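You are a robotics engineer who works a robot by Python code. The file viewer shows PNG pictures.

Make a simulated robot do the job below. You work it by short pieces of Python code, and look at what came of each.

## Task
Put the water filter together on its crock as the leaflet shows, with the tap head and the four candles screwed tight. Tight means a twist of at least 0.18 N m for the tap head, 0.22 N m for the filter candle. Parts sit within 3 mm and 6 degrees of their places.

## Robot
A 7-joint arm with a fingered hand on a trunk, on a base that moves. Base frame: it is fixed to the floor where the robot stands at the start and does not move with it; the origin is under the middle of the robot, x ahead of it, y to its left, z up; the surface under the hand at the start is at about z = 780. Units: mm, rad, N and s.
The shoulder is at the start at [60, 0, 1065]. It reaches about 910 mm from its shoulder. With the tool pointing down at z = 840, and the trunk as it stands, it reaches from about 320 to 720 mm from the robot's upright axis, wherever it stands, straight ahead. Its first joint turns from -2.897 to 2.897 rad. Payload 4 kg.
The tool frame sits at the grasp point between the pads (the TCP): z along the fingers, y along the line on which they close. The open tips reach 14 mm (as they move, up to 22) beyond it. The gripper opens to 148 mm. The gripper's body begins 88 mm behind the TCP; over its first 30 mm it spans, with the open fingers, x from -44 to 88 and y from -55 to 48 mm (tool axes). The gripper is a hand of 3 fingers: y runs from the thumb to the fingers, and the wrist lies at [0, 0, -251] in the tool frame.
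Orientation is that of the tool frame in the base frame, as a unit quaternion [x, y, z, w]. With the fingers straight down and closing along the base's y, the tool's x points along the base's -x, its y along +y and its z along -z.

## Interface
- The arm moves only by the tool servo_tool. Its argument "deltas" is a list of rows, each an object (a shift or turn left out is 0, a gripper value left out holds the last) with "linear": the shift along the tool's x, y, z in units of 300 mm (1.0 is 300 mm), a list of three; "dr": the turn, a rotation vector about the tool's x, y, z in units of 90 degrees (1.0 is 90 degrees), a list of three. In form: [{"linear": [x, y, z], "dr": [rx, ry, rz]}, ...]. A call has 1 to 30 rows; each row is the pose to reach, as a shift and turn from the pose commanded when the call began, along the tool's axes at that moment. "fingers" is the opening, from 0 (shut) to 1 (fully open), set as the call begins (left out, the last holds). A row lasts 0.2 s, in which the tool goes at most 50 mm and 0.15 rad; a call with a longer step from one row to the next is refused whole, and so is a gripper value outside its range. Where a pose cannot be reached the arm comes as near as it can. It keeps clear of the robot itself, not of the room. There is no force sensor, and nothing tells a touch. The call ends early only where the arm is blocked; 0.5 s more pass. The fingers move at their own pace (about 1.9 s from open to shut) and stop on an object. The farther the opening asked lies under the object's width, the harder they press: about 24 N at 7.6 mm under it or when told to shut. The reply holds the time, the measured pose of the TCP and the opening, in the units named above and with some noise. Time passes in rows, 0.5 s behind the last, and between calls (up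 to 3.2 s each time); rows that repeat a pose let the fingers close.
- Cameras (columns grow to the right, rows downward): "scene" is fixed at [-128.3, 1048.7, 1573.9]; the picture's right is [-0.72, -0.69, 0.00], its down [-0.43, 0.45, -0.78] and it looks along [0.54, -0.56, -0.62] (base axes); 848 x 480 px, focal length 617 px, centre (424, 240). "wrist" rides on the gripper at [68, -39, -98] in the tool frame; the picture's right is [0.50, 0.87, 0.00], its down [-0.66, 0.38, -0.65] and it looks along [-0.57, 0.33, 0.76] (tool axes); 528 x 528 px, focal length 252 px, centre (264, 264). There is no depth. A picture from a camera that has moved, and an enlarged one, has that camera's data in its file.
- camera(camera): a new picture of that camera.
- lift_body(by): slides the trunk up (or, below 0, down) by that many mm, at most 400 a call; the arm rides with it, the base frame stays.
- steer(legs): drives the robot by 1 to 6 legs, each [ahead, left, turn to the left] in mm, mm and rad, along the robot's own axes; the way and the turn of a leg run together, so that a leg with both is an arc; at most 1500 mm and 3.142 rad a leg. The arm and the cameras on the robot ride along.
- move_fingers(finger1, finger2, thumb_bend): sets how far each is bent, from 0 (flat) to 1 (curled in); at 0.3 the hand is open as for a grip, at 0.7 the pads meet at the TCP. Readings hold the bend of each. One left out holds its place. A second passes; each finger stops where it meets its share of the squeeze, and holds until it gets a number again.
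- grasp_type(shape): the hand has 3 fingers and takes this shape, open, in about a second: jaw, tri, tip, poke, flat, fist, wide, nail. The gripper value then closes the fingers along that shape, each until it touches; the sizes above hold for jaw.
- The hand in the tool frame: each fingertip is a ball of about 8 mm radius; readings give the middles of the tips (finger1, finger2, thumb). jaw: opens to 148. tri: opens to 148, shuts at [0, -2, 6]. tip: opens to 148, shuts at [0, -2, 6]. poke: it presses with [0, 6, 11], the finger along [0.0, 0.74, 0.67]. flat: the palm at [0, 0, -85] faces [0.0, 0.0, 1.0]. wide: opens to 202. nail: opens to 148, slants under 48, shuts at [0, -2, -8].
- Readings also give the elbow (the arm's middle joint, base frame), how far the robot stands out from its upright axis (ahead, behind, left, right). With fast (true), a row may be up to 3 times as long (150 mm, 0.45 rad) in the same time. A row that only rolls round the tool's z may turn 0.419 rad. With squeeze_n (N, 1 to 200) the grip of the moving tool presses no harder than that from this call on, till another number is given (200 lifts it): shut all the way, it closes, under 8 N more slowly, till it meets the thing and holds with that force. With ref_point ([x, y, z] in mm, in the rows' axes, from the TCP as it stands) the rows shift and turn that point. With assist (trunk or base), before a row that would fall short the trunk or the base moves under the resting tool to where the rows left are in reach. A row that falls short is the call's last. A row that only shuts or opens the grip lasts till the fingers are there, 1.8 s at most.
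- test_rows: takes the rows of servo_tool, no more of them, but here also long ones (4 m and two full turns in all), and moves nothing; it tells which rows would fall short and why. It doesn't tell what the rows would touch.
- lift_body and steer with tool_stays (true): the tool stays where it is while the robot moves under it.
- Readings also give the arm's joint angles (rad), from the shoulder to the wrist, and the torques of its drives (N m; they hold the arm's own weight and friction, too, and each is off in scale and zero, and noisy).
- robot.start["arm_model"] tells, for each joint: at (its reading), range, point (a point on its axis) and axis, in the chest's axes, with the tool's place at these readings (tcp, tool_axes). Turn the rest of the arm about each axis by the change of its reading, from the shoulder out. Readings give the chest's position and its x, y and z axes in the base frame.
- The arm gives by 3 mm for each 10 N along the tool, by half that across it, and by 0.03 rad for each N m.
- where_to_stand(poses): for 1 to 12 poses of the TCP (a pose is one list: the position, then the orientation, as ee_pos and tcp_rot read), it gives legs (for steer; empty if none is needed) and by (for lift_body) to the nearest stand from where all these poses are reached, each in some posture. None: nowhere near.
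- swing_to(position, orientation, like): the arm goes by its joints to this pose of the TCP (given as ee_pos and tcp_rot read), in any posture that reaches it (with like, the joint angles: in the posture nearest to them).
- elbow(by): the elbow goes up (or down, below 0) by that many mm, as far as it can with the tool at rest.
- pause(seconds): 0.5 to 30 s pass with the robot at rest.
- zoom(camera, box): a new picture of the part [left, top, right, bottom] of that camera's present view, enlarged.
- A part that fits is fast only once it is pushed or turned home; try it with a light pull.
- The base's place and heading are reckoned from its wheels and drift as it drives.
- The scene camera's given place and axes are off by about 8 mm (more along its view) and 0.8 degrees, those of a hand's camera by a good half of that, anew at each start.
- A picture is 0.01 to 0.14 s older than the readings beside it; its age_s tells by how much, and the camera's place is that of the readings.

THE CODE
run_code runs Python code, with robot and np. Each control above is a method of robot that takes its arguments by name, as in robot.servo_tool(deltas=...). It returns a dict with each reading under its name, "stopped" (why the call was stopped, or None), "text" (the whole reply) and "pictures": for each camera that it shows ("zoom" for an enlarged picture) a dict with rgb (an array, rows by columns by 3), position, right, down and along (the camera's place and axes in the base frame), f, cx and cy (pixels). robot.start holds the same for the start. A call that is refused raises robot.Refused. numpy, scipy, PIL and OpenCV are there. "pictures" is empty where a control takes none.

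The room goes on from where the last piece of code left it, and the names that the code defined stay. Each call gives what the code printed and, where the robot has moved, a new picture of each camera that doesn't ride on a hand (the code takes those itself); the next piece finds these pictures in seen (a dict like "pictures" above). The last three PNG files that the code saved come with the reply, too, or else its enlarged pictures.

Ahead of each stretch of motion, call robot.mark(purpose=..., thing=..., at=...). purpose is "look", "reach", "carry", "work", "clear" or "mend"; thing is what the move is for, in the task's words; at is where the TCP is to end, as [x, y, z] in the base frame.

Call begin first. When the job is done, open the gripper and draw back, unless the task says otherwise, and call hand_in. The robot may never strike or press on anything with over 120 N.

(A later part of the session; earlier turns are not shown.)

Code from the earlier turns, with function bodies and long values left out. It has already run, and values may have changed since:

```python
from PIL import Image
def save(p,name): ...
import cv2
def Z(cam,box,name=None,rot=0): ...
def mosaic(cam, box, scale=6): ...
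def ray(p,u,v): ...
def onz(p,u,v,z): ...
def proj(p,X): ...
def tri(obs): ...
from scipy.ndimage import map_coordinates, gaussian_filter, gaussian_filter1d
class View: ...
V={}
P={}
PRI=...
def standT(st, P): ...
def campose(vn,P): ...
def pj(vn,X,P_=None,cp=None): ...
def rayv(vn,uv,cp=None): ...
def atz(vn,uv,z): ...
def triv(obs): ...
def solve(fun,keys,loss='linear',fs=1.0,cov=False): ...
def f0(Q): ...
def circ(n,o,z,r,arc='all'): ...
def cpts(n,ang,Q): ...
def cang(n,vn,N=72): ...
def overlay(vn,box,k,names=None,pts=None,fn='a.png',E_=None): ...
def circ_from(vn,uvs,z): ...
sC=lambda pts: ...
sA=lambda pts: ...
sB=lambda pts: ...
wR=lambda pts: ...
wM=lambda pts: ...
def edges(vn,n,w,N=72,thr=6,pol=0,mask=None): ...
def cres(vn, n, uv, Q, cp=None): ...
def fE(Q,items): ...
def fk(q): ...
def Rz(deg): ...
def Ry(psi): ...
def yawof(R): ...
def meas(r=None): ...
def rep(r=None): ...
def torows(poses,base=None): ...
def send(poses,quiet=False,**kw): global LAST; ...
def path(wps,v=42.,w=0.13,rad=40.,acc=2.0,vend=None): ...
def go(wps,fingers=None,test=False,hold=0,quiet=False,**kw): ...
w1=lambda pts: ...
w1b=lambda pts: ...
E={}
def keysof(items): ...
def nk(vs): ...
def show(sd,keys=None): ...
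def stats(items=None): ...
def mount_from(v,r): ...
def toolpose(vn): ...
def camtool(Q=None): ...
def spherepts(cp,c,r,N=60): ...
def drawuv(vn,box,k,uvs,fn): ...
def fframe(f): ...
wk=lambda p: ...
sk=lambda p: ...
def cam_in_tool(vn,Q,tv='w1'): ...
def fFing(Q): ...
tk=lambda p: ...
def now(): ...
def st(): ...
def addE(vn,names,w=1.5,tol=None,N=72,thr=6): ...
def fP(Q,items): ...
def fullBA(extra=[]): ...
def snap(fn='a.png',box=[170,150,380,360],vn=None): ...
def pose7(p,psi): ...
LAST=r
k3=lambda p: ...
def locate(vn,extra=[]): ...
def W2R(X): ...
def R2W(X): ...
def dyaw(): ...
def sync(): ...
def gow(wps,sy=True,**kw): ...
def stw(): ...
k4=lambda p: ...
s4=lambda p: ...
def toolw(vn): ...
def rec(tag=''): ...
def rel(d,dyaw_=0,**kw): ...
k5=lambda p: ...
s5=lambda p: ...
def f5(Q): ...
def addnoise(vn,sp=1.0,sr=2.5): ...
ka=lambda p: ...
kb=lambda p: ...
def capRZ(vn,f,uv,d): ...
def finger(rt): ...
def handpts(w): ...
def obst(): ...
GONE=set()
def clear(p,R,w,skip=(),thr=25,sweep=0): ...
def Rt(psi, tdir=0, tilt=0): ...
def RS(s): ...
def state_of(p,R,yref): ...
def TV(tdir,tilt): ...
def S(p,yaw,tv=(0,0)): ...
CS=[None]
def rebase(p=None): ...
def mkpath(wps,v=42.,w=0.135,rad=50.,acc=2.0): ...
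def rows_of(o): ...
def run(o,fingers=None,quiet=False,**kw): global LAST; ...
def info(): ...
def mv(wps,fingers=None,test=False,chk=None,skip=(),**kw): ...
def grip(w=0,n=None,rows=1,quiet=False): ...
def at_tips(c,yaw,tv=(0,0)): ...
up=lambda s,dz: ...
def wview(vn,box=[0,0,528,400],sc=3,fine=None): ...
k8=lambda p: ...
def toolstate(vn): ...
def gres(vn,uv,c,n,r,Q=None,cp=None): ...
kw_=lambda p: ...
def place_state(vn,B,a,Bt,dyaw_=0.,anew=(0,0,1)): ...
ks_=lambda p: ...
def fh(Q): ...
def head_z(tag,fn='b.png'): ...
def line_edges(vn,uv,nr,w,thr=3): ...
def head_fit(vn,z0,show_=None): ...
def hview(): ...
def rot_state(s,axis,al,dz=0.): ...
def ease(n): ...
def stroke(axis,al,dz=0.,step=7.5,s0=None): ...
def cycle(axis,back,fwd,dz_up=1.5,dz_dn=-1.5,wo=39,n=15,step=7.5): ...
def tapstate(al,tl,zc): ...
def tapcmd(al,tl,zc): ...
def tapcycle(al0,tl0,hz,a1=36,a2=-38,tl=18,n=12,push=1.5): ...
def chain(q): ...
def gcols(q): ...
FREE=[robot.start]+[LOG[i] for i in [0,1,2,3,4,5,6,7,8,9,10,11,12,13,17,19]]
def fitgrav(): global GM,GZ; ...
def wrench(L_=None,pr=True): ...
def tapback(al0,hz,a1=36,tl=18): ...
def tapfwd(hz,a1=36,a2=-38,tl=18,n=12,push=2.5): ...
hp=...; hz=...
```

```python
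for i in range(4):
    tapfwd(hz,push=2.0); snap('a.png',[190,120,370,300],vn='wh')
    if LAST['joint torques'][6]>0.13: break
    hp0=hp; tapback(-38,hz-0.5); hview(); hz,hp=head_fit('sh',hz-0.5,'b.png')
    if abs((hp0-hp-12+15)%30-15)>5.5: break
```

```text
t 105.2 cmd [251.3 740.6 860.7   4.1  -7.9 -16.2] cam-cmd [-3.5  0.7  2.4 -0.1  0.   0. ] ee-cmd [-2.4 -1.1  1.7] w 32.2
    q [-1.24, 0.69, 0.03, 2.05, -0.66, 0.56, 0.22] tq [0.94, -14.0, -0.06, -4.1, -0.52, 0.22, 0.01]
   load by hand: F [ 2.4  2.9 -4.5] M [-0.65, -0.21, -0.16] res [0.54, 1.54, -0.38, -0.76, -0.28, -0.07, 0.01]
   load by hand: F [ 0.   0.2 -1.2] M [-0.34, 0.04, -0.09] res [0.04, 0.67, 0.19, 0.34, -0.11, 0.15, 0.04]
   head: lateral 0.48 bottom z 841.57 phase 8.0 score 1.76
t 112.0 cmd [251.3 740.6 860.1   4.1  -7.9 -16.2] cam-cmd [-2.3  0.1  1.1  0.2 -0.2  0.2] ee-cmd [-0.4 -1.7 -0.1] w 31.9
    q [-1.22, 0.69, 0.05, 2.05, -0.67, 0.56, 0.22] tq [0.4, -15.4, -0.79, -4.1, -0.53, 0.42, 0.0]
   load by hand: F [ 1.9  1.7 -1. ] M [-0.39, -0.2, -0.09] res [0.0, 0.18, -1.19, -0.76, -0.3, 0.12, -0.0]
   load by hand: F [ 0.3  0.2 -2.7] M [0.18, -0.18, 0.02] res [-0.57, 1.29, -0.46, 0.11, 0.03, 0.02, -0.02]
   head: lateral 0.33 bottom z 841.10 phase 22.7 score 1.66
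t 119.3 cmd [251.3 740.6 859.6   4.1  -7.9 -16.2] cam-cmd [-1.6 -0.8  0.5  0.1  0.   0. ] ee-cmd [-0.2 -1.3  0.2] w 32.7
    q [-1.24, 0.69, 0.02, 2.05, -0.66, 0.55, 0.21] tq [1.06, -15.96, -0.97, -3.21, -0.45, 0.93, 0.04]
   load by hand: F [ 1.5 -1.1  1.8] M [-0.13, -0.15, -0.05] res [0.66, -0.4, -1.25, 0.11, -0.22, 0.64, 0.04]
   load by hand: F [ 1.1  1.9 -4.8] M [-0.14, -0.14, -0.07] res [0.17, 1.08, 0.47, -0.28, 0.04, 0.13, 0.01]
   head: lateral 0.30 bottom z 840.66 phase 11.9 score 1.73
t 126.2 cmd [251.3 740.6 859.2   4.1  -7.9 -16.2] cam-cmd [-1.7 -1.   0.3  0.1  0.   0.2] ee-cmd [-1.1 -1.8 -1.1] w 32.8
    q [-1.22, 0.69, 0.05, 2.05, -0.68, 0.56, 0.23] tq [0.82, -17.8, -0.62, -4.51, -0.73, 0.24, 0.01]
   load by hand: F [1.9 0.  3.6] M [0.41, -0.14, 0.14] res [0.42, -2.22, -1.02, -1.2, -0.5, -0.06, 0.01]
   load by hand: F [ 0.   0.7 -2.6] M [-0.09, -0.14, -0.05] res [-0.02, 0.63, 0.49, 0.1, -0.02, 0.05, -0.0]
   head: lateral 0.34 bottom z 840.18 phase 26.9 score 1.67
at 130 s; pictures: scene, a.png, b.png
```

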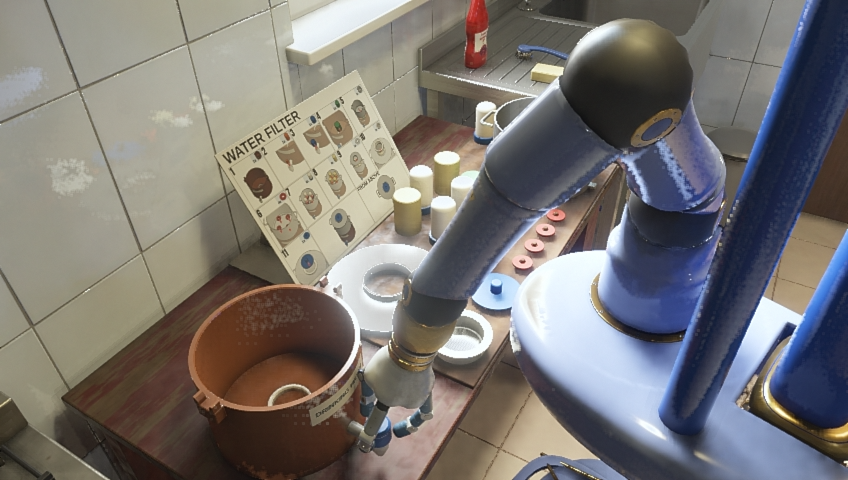

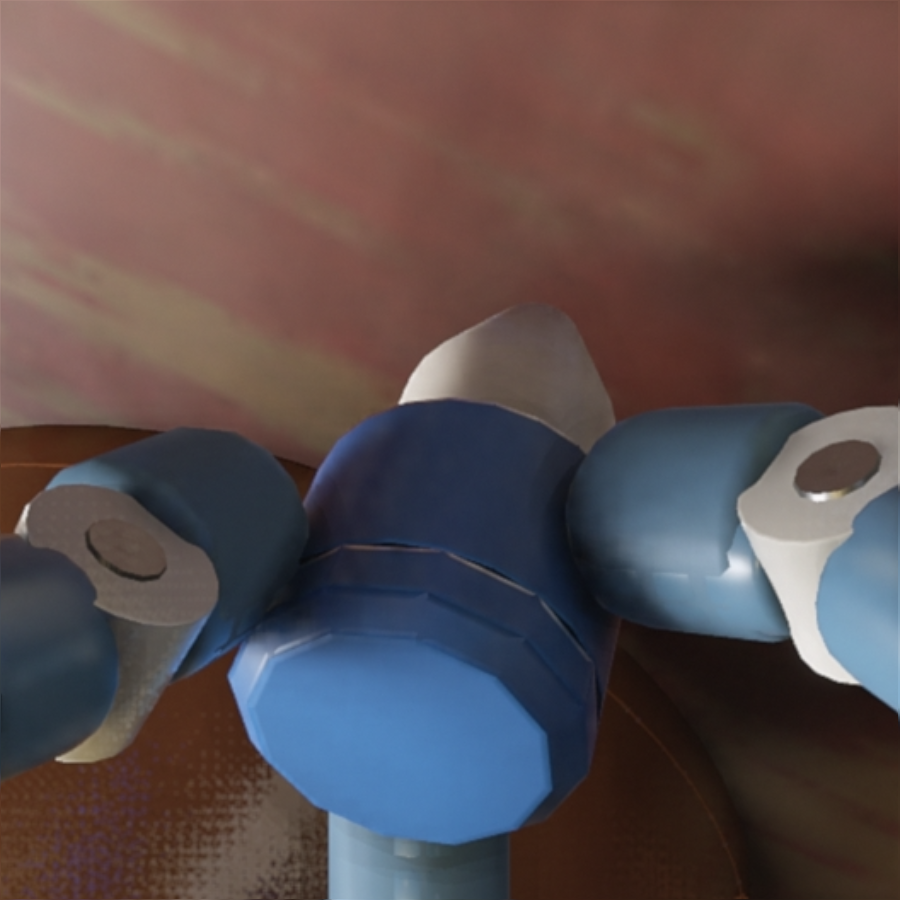

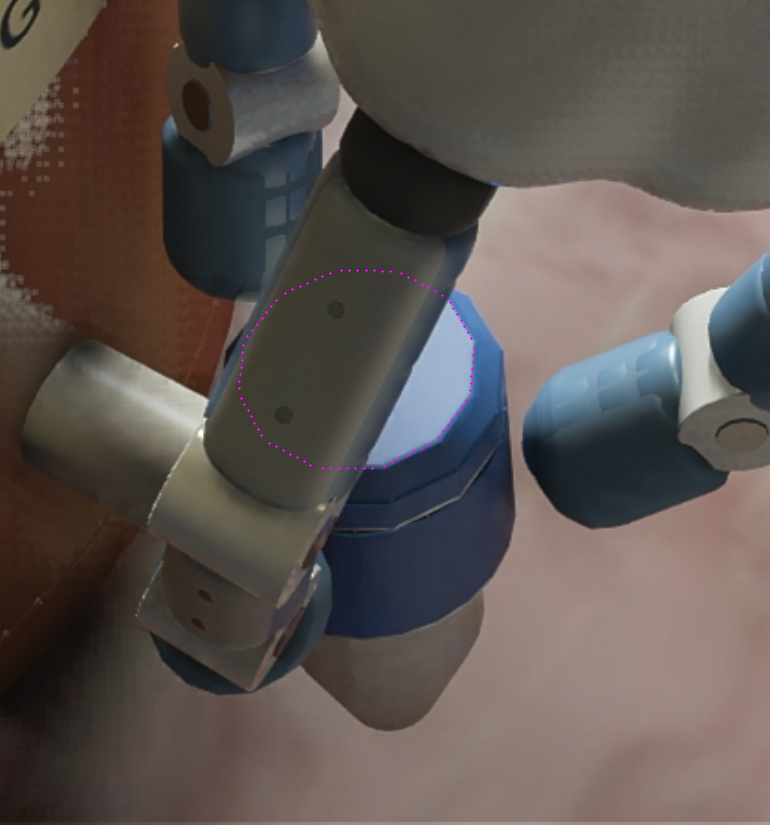

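```python
for i in range(4):
    tapfwd(hz,push=2.0); snap('a.png',[190,120,370,300],vn='wh')
    if LAST['joint torques'][6]>0.12: break
    hp0=hp; tapback(-38,hz-0.5); hview(); hz,hp=head_fit('sh',hz-0.5,'b.png')
    if abs((hp0-hp-12+15)%30-15)>5.5: break
```

```text
t 133.1 cmd [251.3 740.6 858.7   4.1  -7.9 -16.2] cam-cmd [-0.5  0.4  1.3  0.5 -0.2  0.2] ee-cmd [-1.2 -1.7  0. ] w 32.7
    q [-1.23, 0.7, 0.03, 2.05, -0.66, 0.55, 0.21] tq [1.09, -17.72, -0.38, -5.29, -0.81, 0.21, 0.04]
   load by hand: F [2.6 2.1 3.2] M [-0.03, -0.16, -0.02] res [0.69, -2.1, -0.7, -1.99, -0.58, -0.09, 0.04]
   load by hand: F [-0.   0.7 -0.9] M [-0.04, -0.24, -0.0] res [-0.21, 0.17, 0.07, -0.26, 0.0, 0.1, -0.06]
   head: lateral 0.37 bottom z 839.62 phase 17.8 score 1.67
t 140.2 cmd [251.3 740.6 858.1   4.1  -7.9 -16.2] cam-cmd [-0.4 -0.3  1.  -0.2 -0.2  0.3] ee-cmd [-2.3 -1.3  0.1] w 34.8
    q [-1.22, 0.69, 0.05, 2.04, -0.67, 0.56, 0.22] tq [0.54, -15.4, 0.45, -4.38, -0.37, 0.02, 0.05]
   load by hand: F [ 1.2  2.6 -1.6] M [-0.34, -0.04, -0.14] res [0.14, 0.21, 0.04, -1.06, -0.14, -0.28, 0.05]
   load by hand: F [ 1.1  0.6 -3.4] M [0.16, 0.02, 0.04] res [0.0, 1.08, -0.14, -0.01, 0.04, -0.01, -0.0]
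   head: lateral 0.31 bottom z 839.06 phase 2.5 score 1.70
t 146.7 cmd [251.3 740.6 857.6   4.1  -7.9 -16.2] cam-cmd [-1.8  0.5  0.3  0.1 -0.2  0. ] ee-cmd [-1.5 -1.   0.2] w 31.5
    q [-1.3, 0.7, -0.04, 2.05, -0.58, 0.53, 0.15] tq [0.4, -15.88, -0.65, -4.83, -0.38, -0.28, 0.05]
   load by hand: F [ 2.1  3.  -1.2] M [-0.16, 0.13, -0.12] res [0.0, -0.28, -0.62, -1.53, -0.14, -0.56, 0.05]
   load by hand: F [ 1.2 -0.2 -2.3] M [0.09, 0.09, 0.06] res [-0.02, 1.14, -0.6, 0.22, -0.04, 0.09, -0.01]
   head: lateral 0.35 bottom z 838.57 phase 18.4 score 1.80
t 153.4 cmd [251.3 740.6 857.1   4.1  -7.9 -16.2] cam-cmd [-3.1  0.6  0.3  1.   0.2  0.4] ee-cmd [-2.1  0.1  0.1] w 33.4
    q [-1.25, 0.69, 0.01, 2.05, -0.64, 0.54, 0.18] tq [2.96, -15.11, -3.61, -2.33, -0.33, 1.68, 0.51]
   load by hand: F [ 4.9 -3.7  0.1] M [-0.01, -0.28, -0.5] res [2.56, 0.49, -3.85, 0.98, -0.1, 1.4, 0.51]
at 153 s; pictures: scene, b.png, a.png
```

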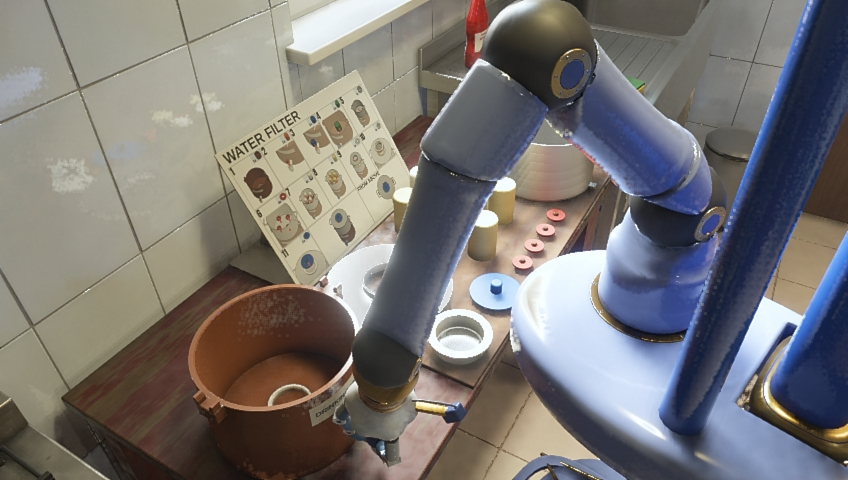

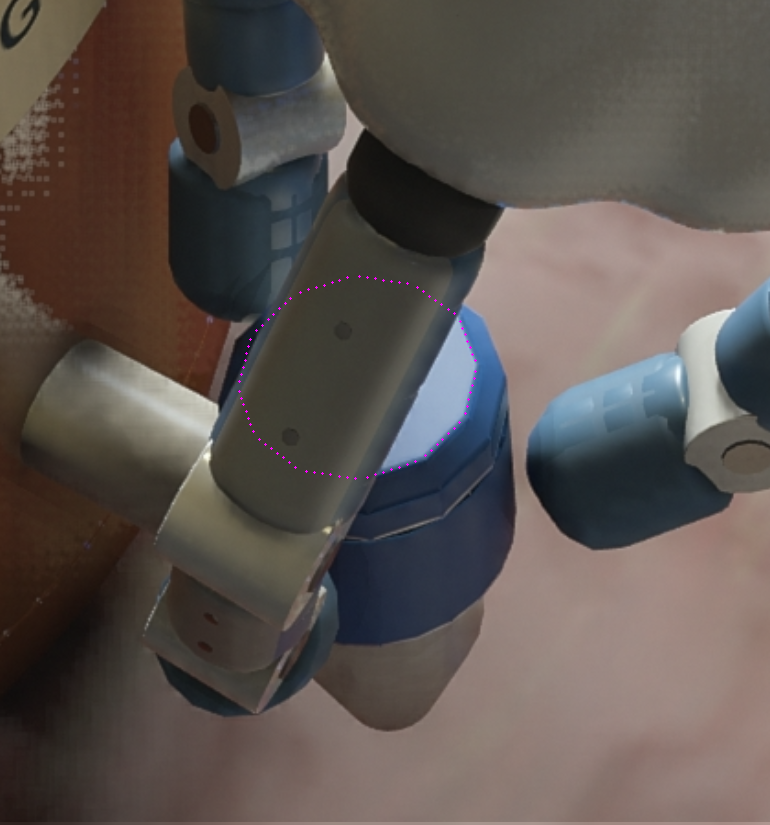

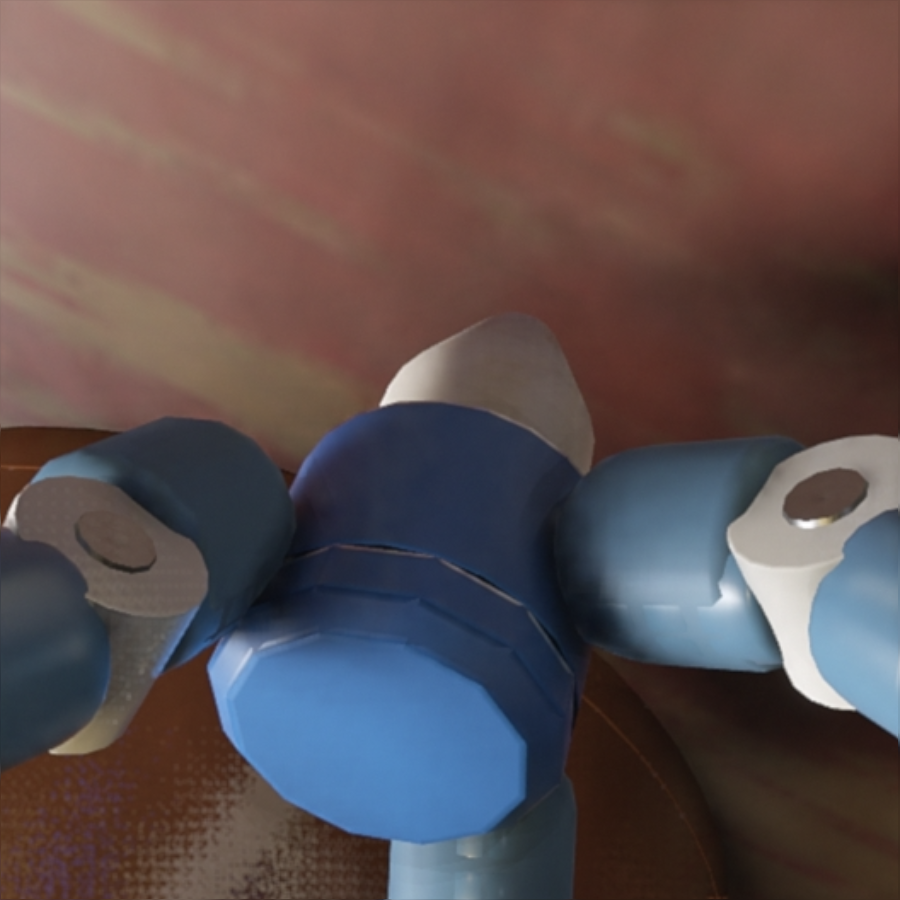

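```python
Image.fromarray(V['s0'].render([255,372,325,417],14)).save('a.png')
for z in [795,800,805,810]:
    print(z,circ_from('s0',sB([(527,812),(560,737),(680,686),(740,699),(786,743)]),z),circ_from('s0',sB([(556,815),(600,752),(680,727),(730,735),(770,757)]),z-12))
for z in [785,790,795]: print('floor',z,circ_from('s0',sB([(268,760),(380,610),(560,520),(720,490),(880,508),(985,565)]),z))
print(P['Rx'],P['Ry'])
def bestyaw(c,w,skip,rng=range(-180,180,2),sweep=80,top=6):
    out=[]
    for psi in rng:
        s=at_tips(c,psi); cl=clear(s[:3],RS(s),w,skip=list(skip)+['board'],sweep=sweep,thr=30); out.append((cl[0][0] if cl else 30,psi,cl[:3]))
    loc=[o for i,o in enumerate(out) if o[0]>=out[i-1][0] and o[0]>=out[(i+1)%len(out)][0]]
    for o in sorted(loc,key=lambda o:-o[0])[:top]: print(o)
bestyaw([P['Gx'],P['Gy'],845],66,['G'])
```

```text
795 [423.4 770.3  33.9   0.2] [423.1 769.9  30.2   0.6]
800 [419.8 772.1  33.7   0.2] [419.5 771.7  30.    0.6]
805 [416.2 774.   33.5   0.2] [416.  773.5  29.9   0.6]
810 [412.6 775.8  33.3   0.2] [412.4 775.3  29.7   0.6]
floor 785 [424.6 769.2 110.8   1.1]
floor 790 [421.  771.  110.1   1.1]
floor 795 [417.4 772.8 109.4   1.1]
415.8714578590489 773.9378359072775
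(8.8, -68, [(8.8, 'C2', 'f10'), (9.2, 'S1', 'th1'), (10.4, 'S3', 'f22')])
(8.6, 172, [(8.6, 'S1', 'f21'), (8.7, 'C2', 'th0'), (10.4, 'S3', 'f12')])
(-2.0, 40, [(-2.0, 'P', 'cam'), (-0.7, 'S1', 'f11'), (20.0, 'S3', 'th2')])
(-2.0, 42, [(-2.0, 'P', 'cam'), (0.6, 'S1', 'f11'), (18.4, 'S3', 'th2')])
(-2.2, -110, [(-2.2, 'S1', 'th1'), (-1.5, 'S3', 'f11'), (12.0, 'P', 'f20')])
(-3.1, 128, [(-3.1, 'S3', 'th1'), (-2.3, 'S1', 'f21'), (10.7, 'P', 'f10')])
at 153 s; pictures: a.png
```

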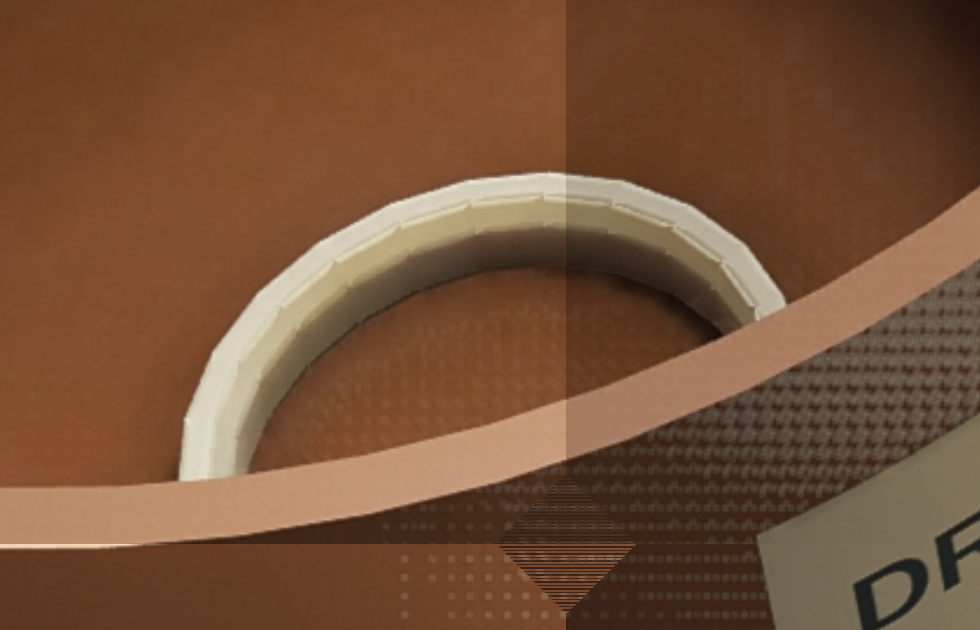

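```python
gG=at_tips([P['Gx'],P['Gy'],845],-68)
robot.mark(purpose='reach',thing='green cartridge',at=gG[:3].round().tolist())
s0_=CS[0]
wps=[(s0_+[-1.5,0,40,3,0,0],20),S([250,715,960],5,TV(160,10)),S([400,430,990],-30),up(gG,125),(up(gG,75),30)]
o=mv(wps,test=True,chk=43,rad=[20,50,120,40])
r=run(np.r_[[CS[0]],o],fingers=43); FREE.append(LAST)
hview(); hz,hp=head_fit('sh',838,'b.png')
wview('w12',[0,0,528,400],3); overlay('w12',[0,0,528,400],2.5,fn='a.png')
```

```text
rows 23 clear {'R': (3.9, 'f20', [251.0, 741.0, 857.0])}
every row is in reach
fingertips at the last pose, as now bent (base frame): [[575.0, 181.0, 923.0], [592.0, 152.0, 923.0], [549.0, 150.0, 921.0]]
t 159.5 cmd [569.7 150.4 925.8 -68.    0.    0. ] cam-cmd [-2.8  1.7  0.5 -0.  -0.2  0.1] ee-cmd [-1.   1.   1.7] w 43.4
    q [0.28, 0.87, -0.26, 1.34, 0.24, 0.96, -0.97] tq [-0.06, -19.79, -1.22, -5.55, -0.13, 0.03, 0.01]
   head: lateral 0.15 bottom z 838.67 phase 26.0 score 3.63
at 159 s; pictures: scene, b.png, a.png
```

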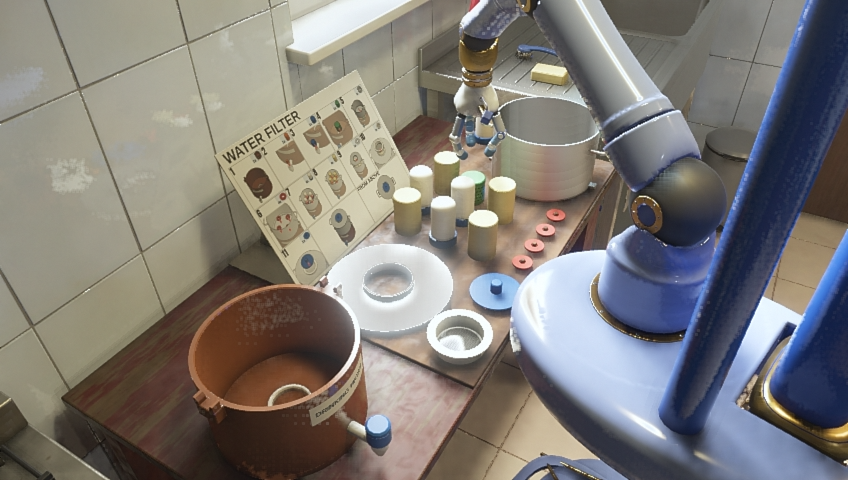

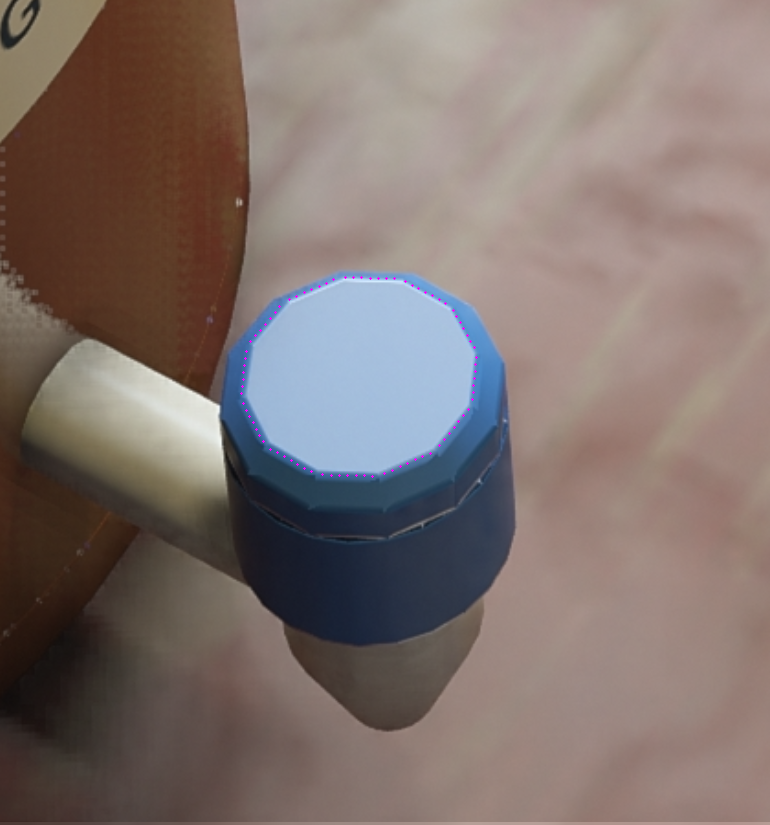

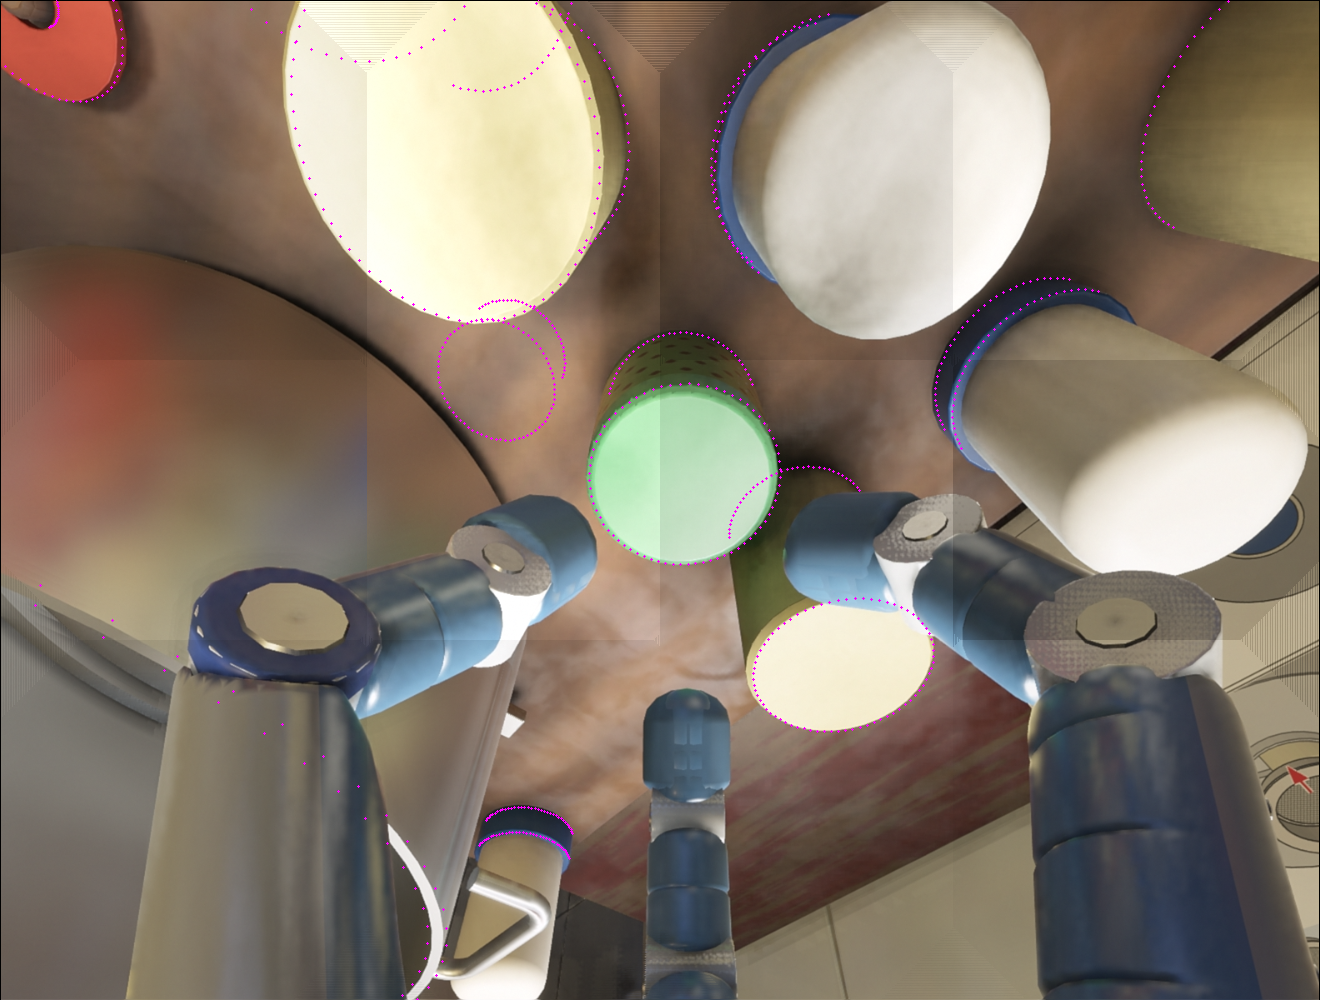

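```python
def loc(vn,names,extra=[],ws=(2.5,1.0),thr=5,pr=True):
    for w_ in ws:
        addE(vn,names,w_,thr=thr)
        it=[(k,v) for k,v in E.items() if k[0]==vn and len(v)]
        sd=solve(lambda Q:fE(Q,it)/0.4,nk([vn])+extra,loss='cauchy',fs=1)
    if pr: show(sd); stats(it)
    e=toolstate(vn)-CS[0]; print('   tool-cmd',e); return e
e=loc('w12',['Gt','St1','St3','W1'])
for w_ in (2.0,1.0):
    addE('w12',['Cb2','Cb3','Cb4'],w_,thr=3); addE('s0',['Cb2','Cb3','Cb4'],w_*0.6,thr=3)
    it=[(k,v) for k,v in E.items() if k[1] in('Cb2','Cb3','Cb4') and len(v) and k!=('w0','Cb2')]
    sd=solve(lambda Q:fE(Q,it)/0.4,['C2x','C2y','C3x','C3y','C4x','C4y'],loss='cauchy',fs=1)
show(sd); stats(it)
```

```text
w12_x=-0.6±0.1, w12_y=0.8±0.2, w12_z=-0.4±0.1, w12_rx=-0.7±1.0, w12_ry=-5.4±0.6, w12_rz=0.2±0.4
w12/Gt:72 0.12; w12/St1:36 0.28; w12/St3:60 0.09; w12/W1:26 0.09
   tool-cmd [-2.9  2.4  0.6 -0.  -0.3 -0.2]
C2x=536.6±0.1, C2y=223.5±0.1, C3x=631.0±0.1, C3y=251.2±0.1, C4x=720.2±0.2, C4y=-83.6±0.2
w0/Cb3:24 0.07; w12/Cb2:25 0.22; w12/Cb3:36 0.10; w12/Cb4:36 0.04; s0/Cb2:19 0.04; s0/Cb3:12 0.02; s0/Cb4:34 0.08
at 159 s; pictures: none, as the robot has not moved
```

```python
tg=gG-e*[0.8,0.8,1,1,0.5,0.5]
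r=mv([up(tg,40),tg],fingers=67,v=22,rad=20); FREE.append(LAST)
wview('w13',[150,130,400,380],3); e=loc('w13',['Gt'],pr=False); print(toolstate('w13')-gG); overlay('w13',[150,130,400,380],3.5,fn='a.png',names=['Gt'])
```

```text
t 161.1 cmd [572.  148.5 850.2 -68.    0.1   0.1] cam-cmd [ 0.4  0.2  2.1 -0.  -0.4 -0. ] ee-cmd [ 0.5 -1.7  1.5] w 66.4
    q [0.3, 1.02, -0.23, 1.31, 0.26, 0.84, -0.98] tq [0.38, -20.35, -0.86, -5.09, -0.05, 0.03, -0.01]
   tool-cmd [-0.6  0.6  2.2 -0.  -0.5 -0.1]
[ 1.7 -1.4  1.6  0.  -0.4 -0. ]
at 161 s; pictures: scene, a.png
```

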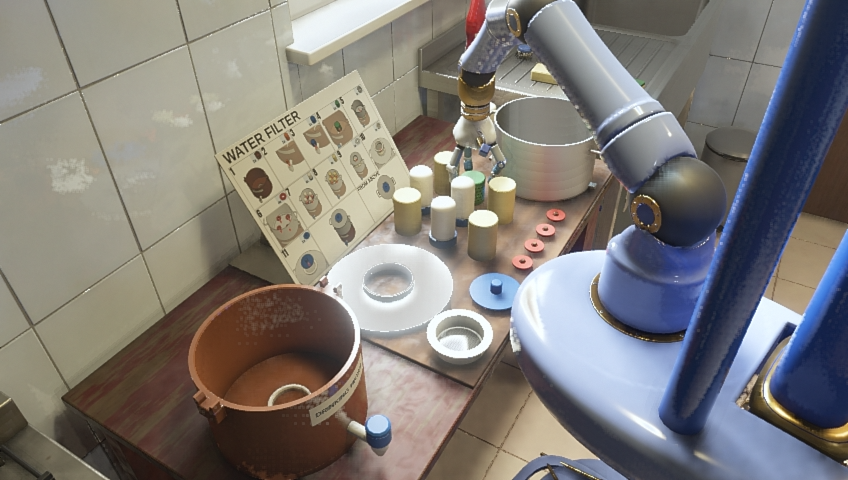

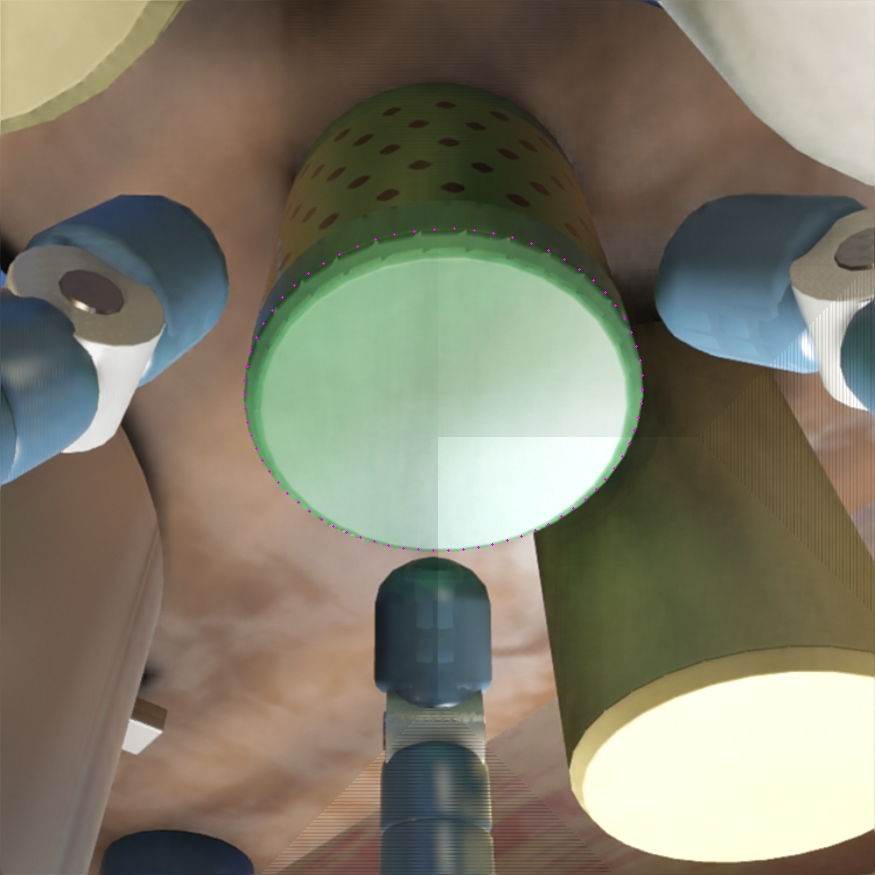

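```python
r=grip(0,12)
assert 48<r['width']<58
GONE.add('G')
robot.mark(purpose='carry',thing='green cartridge',at=[416,774,854])
gR=S([P['Rx'],P['Ry'],854],20)
wps=[(up(CS[0],60),25),up(CS[0],175),S([470,520,1050],-15),up(gR,190),(up(gR,62),32)]
o=mv(wps,test=True,chk=54,rad=[20,60,100,40])
# lowest point of the cartridge along the way, against the crock's rim
d=np.hypot(o[:,0]-P['Rx'],o[:,1]-P['Ry']); print([(round(a),round(b-59)) for a,b in zip(d,o[:,2]) if a<170])
```

```text
t 162.2 cmd [572.  148.5 850.2 -68.    0.1   0.1] cam-cmd [ 0.2  0.1  2.1 -0.  -0.4 -0. ] ee-cmd [ 0.3 -1.8  1.5] w 50.4
    q [0.3, 1.02, -0.23, 1.31, 0.26, 0.84, -0.98] tq [-0.22, -20.43, -0.9, -5.59, -0.04, -0.06, -0.06]
    tips [ 29.7  18.    5.9 -28.1  16.5   6.4  -0.4 -32.6   6.7]
rows 26 clear {'S3': (10.5, 'f22', [572.0, 148.0, 850.0]), 'C2': (11.4, 'f10', [572.0, 148.0, 850.0]), 'S1': (13.7, 'th1', [572.0, 148.0, 850.0])}
every row is in reach
fingertips at the last pose, as now bent (base frame): [[378.0, 788.0, 910.0], [433.0, 807.0, 910.0], [424.0, 751.0, 910.0]]
[(138, 988), (97, 987), (56, 986), (16, 980), (0, 951), (0, 920), (0, 888), (0, 865), (0, 857)]
at 162 s; pictures: scene
```

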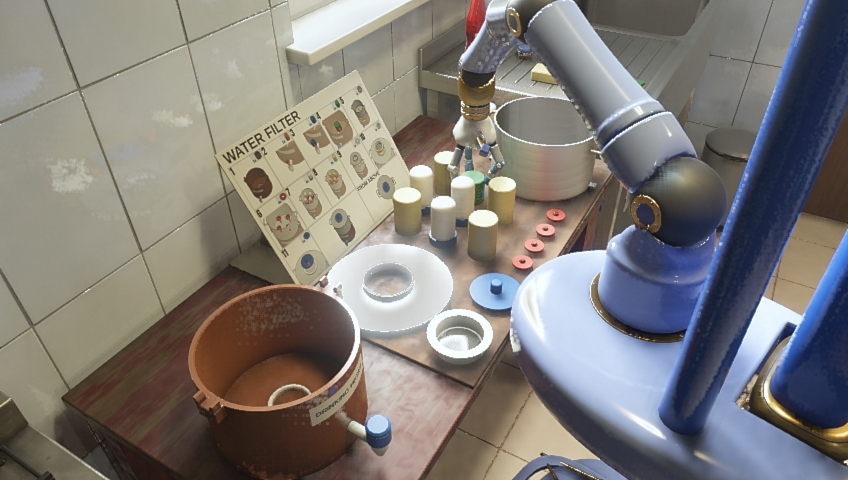

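```python
r=run(o); FREE.append(LAST)
P.update(zN=805.,rNo=33.5,zNf=795.,rNi=28.5); circ('No','R','zN','rNo'); circ('Nf','R','zNf','rNi','far')
wview('w14',[0,0,528,400],3,fine=[190,90,360,260]); V['s14']=View('scene',6,[240,300,340,420])
overlay('w14',[0,0,528,400],2.5,fn='a.png',names=['No','Nf','Ro','Ri']); overlay('s14',[230,290,350,420],7,fn='b.png',names=['No','Nf'])
```

```text
t 167.8 cmd [415.9 773.9 916.   20.    0.    0. ] cam-cmd [-0.2  0.1 -0.1  0.3 -0.2  0.1] ee-cmd [ 0.5 -1.  -1.3] w 50.5
    q [-0.7, 0.79, 0.18, 1.54, -0.17, 0.84, -0.98] tq [0.09, -20.11, 1.54, -5.38, -0.12, -0.02, -0.03]
at 168 s; pictures: scene, a.png, b.png
```

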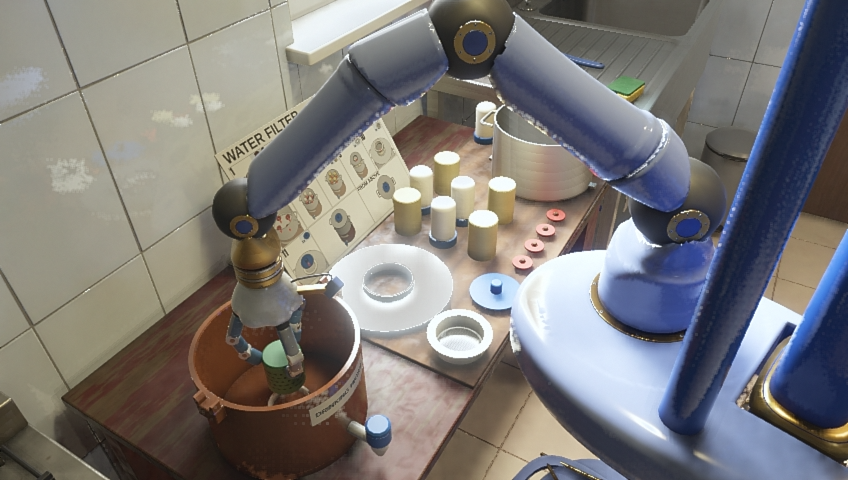

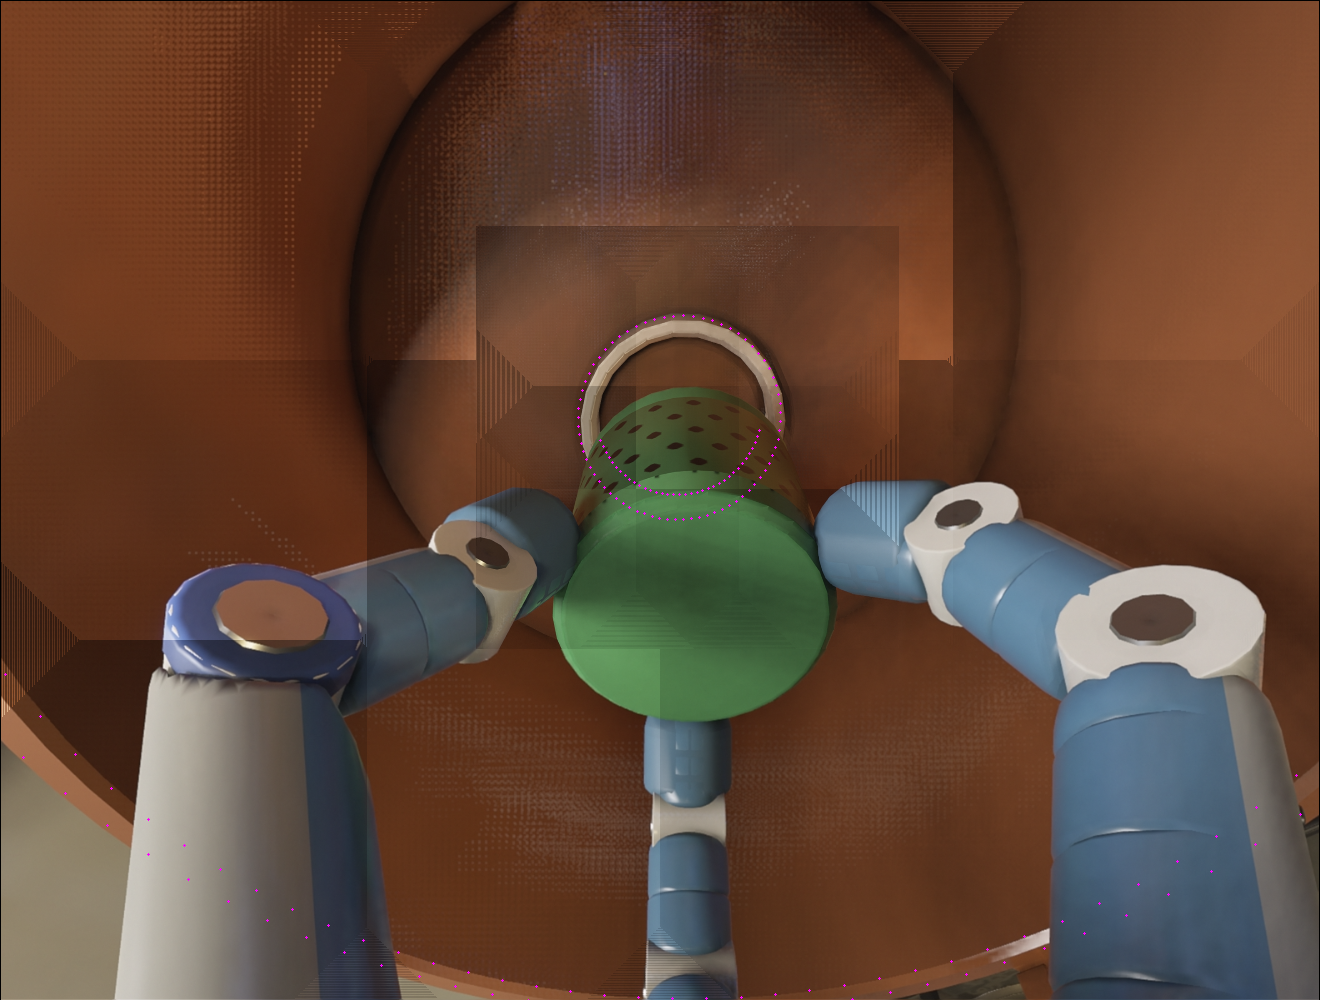

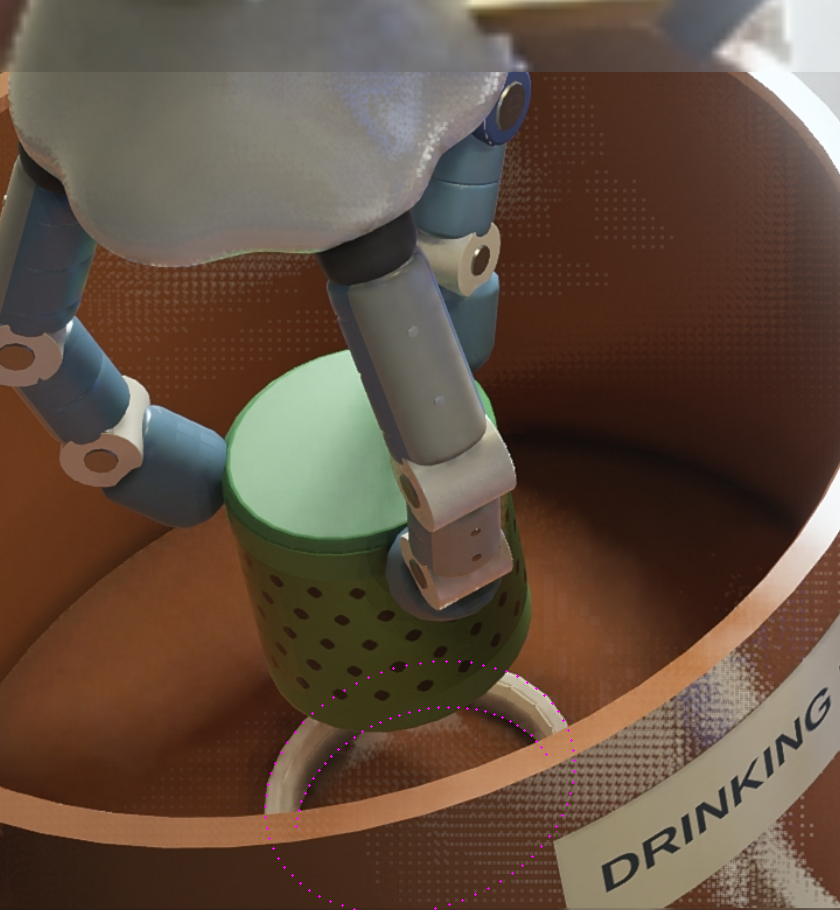

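```python
def gpts(vn,c,n,r,arc,N=60):
    pos,R=campose(vn,P); n=np.asarray(n,float)/np.linalg.norm(n); e1=(pos-c)-((pos-c)@n)*n; e1/=np.linalg.norm(e1); e2=np.cross(n,e1)
    a={'all':np.linspace(0,2*np.pi,N,endpoint=False),'near':np.linspace(-1.2,1.2,N//2),'far':np.pi+np.linspace(-1.45,1.45,N//2)}[arc] if isinstance(arc,str) else np.linspace(arc[0],arc[1],N//2)
    f=lambda a:c+r*(np.cos(a)[:,None]*e1+np.sin(a)[:,None]*e2)
    X=f(a); ok=(X-pos)@R[:,2]>15; a=a[ok]; uv=pj(vn,f(a)); t=pj(vn,f(a+1e-3))-uv; t/=np.linalg.norm(t,axis=1)[:,None]
    nr=np.stack([t[:,1],-t[:,0]],1); nr*=np.sign(((uv-pj(vn,c))*nr).sum(1))[:,None]
    return uv,nr
def find(vn,uv,nr,w,thr=5,pol=0):
    v=V[vn]; out=[]
    for q,nn in zip(uv,nr):
        T=v.best(q,w+1.2)
        if T is None: continue
        tt=np.array([-nn[1],nn[0]]); k=T['k']; s=np.arange(-w*k-3,w*k+3.01,0.5); c=(q-T['o'])*k-.5
        g=c[None,None]+s[:,None,None]*nn+np.array([-2,-1,0,1,2.])[None,:,None]*tt
        prof=cv2.remap(T['rgb'],g[...,0].astype(np.float32),g[...,1].astype(np.float32),cv2.INTER_LINEAR).astype(float).mean(1)
        d=gaussian_filter1d(prof,1.6,axis=0,order=1)*2; m=np.linalg.norm(d,axis=1)
        if pol: m=m*(np.sign(d.sum(1))==pol)
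        mm=m*np.exp(-0.5*(s/(w*k))**2); mm[:6]=0; mm[-6:]=0; i=mm.argmax()
        if i<7 or i>len(s)-8: continue
        i=i-1+m[i-1:i+2].argmax()
        if m[i]<thr or m[i]<m[i-1] or m[i]<m[i+1]: continue
        den=m[i-1]-2*m[i]+m[i+1]; ds=0.5*(m[i-1]-m[i+1])/den if den<0 else 0
        out.append(q+nn*(s[i]+0.5*ds)/k)
    return np.array(out).reshape(-1,2)
def Ba(Q):
    a=np.array([Q['ax']*1e-3,Q['ay']*1e-3,1]); return np.array([Q['Bx'],Q['By'],Q['Bz']]),a/np.linalg.norm(a)
def heldfit(wv,circs,B0,sv=None,ws=(4,2,1),free=[],sig=(2,2,2,30),thr=4):
    """circs: (h,r,arc_wrist,arc_scene); h,r numbers or keys"""
    P['Bx'],P['By'],P['Bz']=B0; P['ax']=P['ay']=0.
    PRI.update(Bx=(B0[0],sig[0]),By=(B0[1],sig[1]),Bz=(B0[2],sig[2]),ax=(0,sig[3]),ay=(0,sig[3]))
    g=lambda Q,k:Q[k] if isinstance(k,str) else k
    for w in ws:
        B,a=Ba(P); obs=[]
        for h,r_,aw,as_ in circs:
            for vn,arc,ww in ((wv,aw,w),(sv,as_,max(0.6,w*0.45))):
                if vn and arc:
                    e=find(vn,*gpts(vn,B+a*g(P,h),a,g(P,r_),arc),ww,thr)
                    if len(e): obs.append((vn,e,h,r_))
        def f(Q):
            B,a=Ba(Q); return np.concatenate([gres(vn,e,B+a*g(Q,h),a,g(Q,r_),Q)/(0.5 if vn==wv else 0.25) for vn,e,h,r_ in obs])
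        sd=solve(f,['Bx','By','Bz','ax','ay']+free,loss='cauchy',fs=1)
    B,a=Ba(P); show(sd); print('   ',[(vn,len(e),round(float(np.median(np.abs(gres(vn,e,B+a*g(P,h),a,g(P,r_))))),2)) for vn,e,h,r_ in obs])
    global HUV
    HUV={vn:[gpts(vn,B+a*g(P,h),a,g(P,r_),(aw if vn==wv else as_) or 'all')[0] for h,r_,aw,as_ in circs] for vn in (wv,sv) if vn}
    return B,a
addE('s0',['No'],0.8); addE('s0',['Nf'],1.2)
e=loc('w14',['No','Ro'],ws=(3,1.2))
pt,_=toolw('w14')
B,a=heldfit('w14',[(0,26.6,'near','near'),(58.1,27.8,'far','far')],pt+[0,0,-59],sv='s14')
drawuv('w14',[200,110,350,300],5,HUV['w14']+[pj('w14',cpts('No',np.linspace(0,6.28,60),P))],'a.png'); drawuv('s14',[250,330,320,410],10,HUV['s14'],'b.png'); print(B-pt)
```

```text
w14_x=0.2±0.4, w14_y=-1.2±0.3, w14_z=-1.2±0.2, w14_rx=-1.1±1.4, w14_ry=-0.2±1.8, w14_rz=-0.4±2.5
w14/No:42 0.10; w14/Ro:17 0.09
   tool-cmd [ 0.  -1.2 -1.4  0.3 -0.3  0.1]
Bx=414.3±0.2, By=771.1±0.1, Bz=856.2±0.1, ax=-7.7±4.4, ay=7.5±3.4
    [('w14', 22, 0.15), ('s14', 28, 0.12), ('w14', 30, 0.19), ('s14', 19, 0.07)]
[ -1.6  -1.7 -58.5]
at 168 s; pictures: a.png, b.png
```

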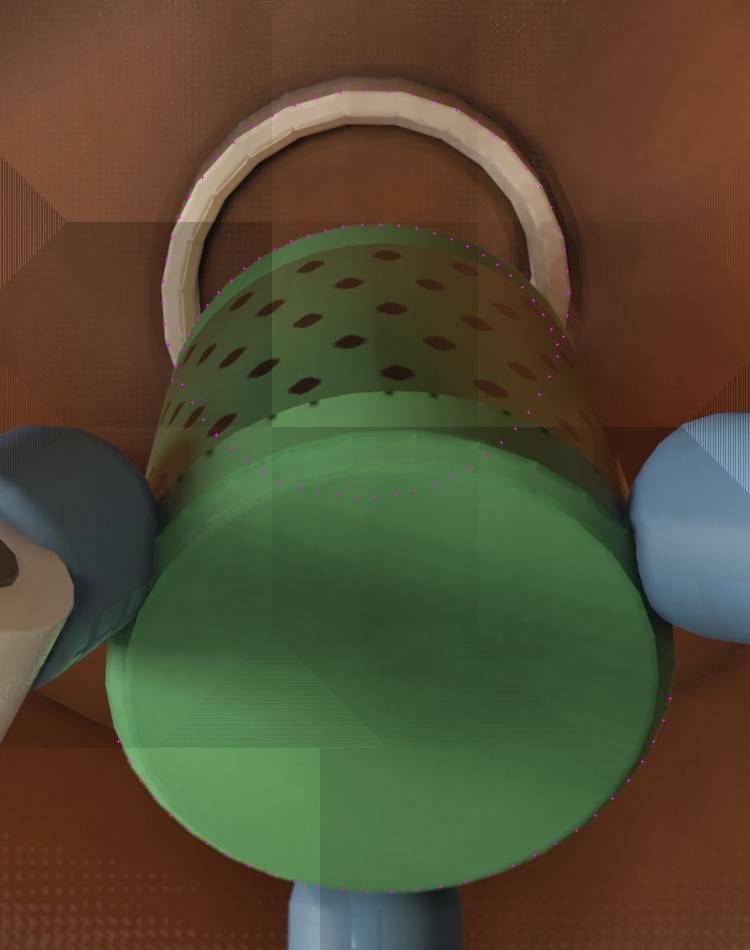

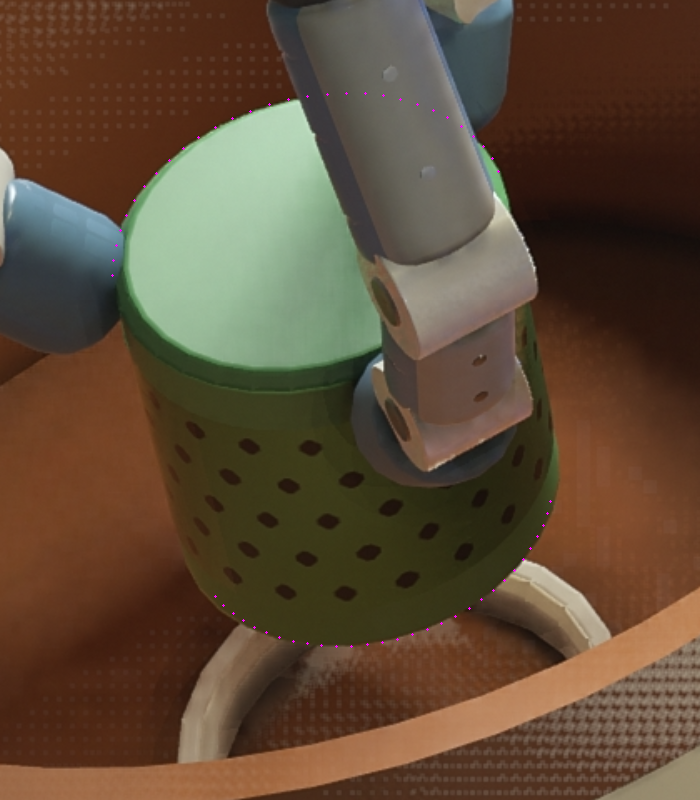

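```python
d=np.array([P['Rx']-B[0],P['Ry']-B[1],795-B[2],0,0,0]); tg=CS[0]+d
r=mv([(up(tg,35),20),(up(tg,13),14),(tg,6)],rad=8); wrench()
wview('w15',[130,90,420,380],3); V['s15']=View('scene',6,[240,340,340,420])
overlay('w15',[130,90,420,380],3,fn='a.png',names=['No']); overlay('s15',[240,330,340,420],8,fn='b.png',names=['No'],pts=[[P['Rx'],P['Ry'],855]])
```

```text
t 169.5 cmd [417.4 776.8 854.8  20.    0.    0. ] cam-cmd [-0.9  0.9  0.2  0.4 -0.2  0.1] ee-cmd [-0.   0.5 -0.7] w 50.5
    q [-0.71, 0.91, 0.16, 1.52, -0.19, 0.74, -0.96] tq [0.42, -20.29, 1.81, -5.25, -0.02, 0.04, 0.06]
   load by hand: F [-0.1  0.4  1.9] M [-0.06, 0.03, -0.05] res [0.02, -0.93, 0.45, -0.53, 0.07, -0.0, 0.06]
at 170 s; pictures: scene, a.png, b.png
```

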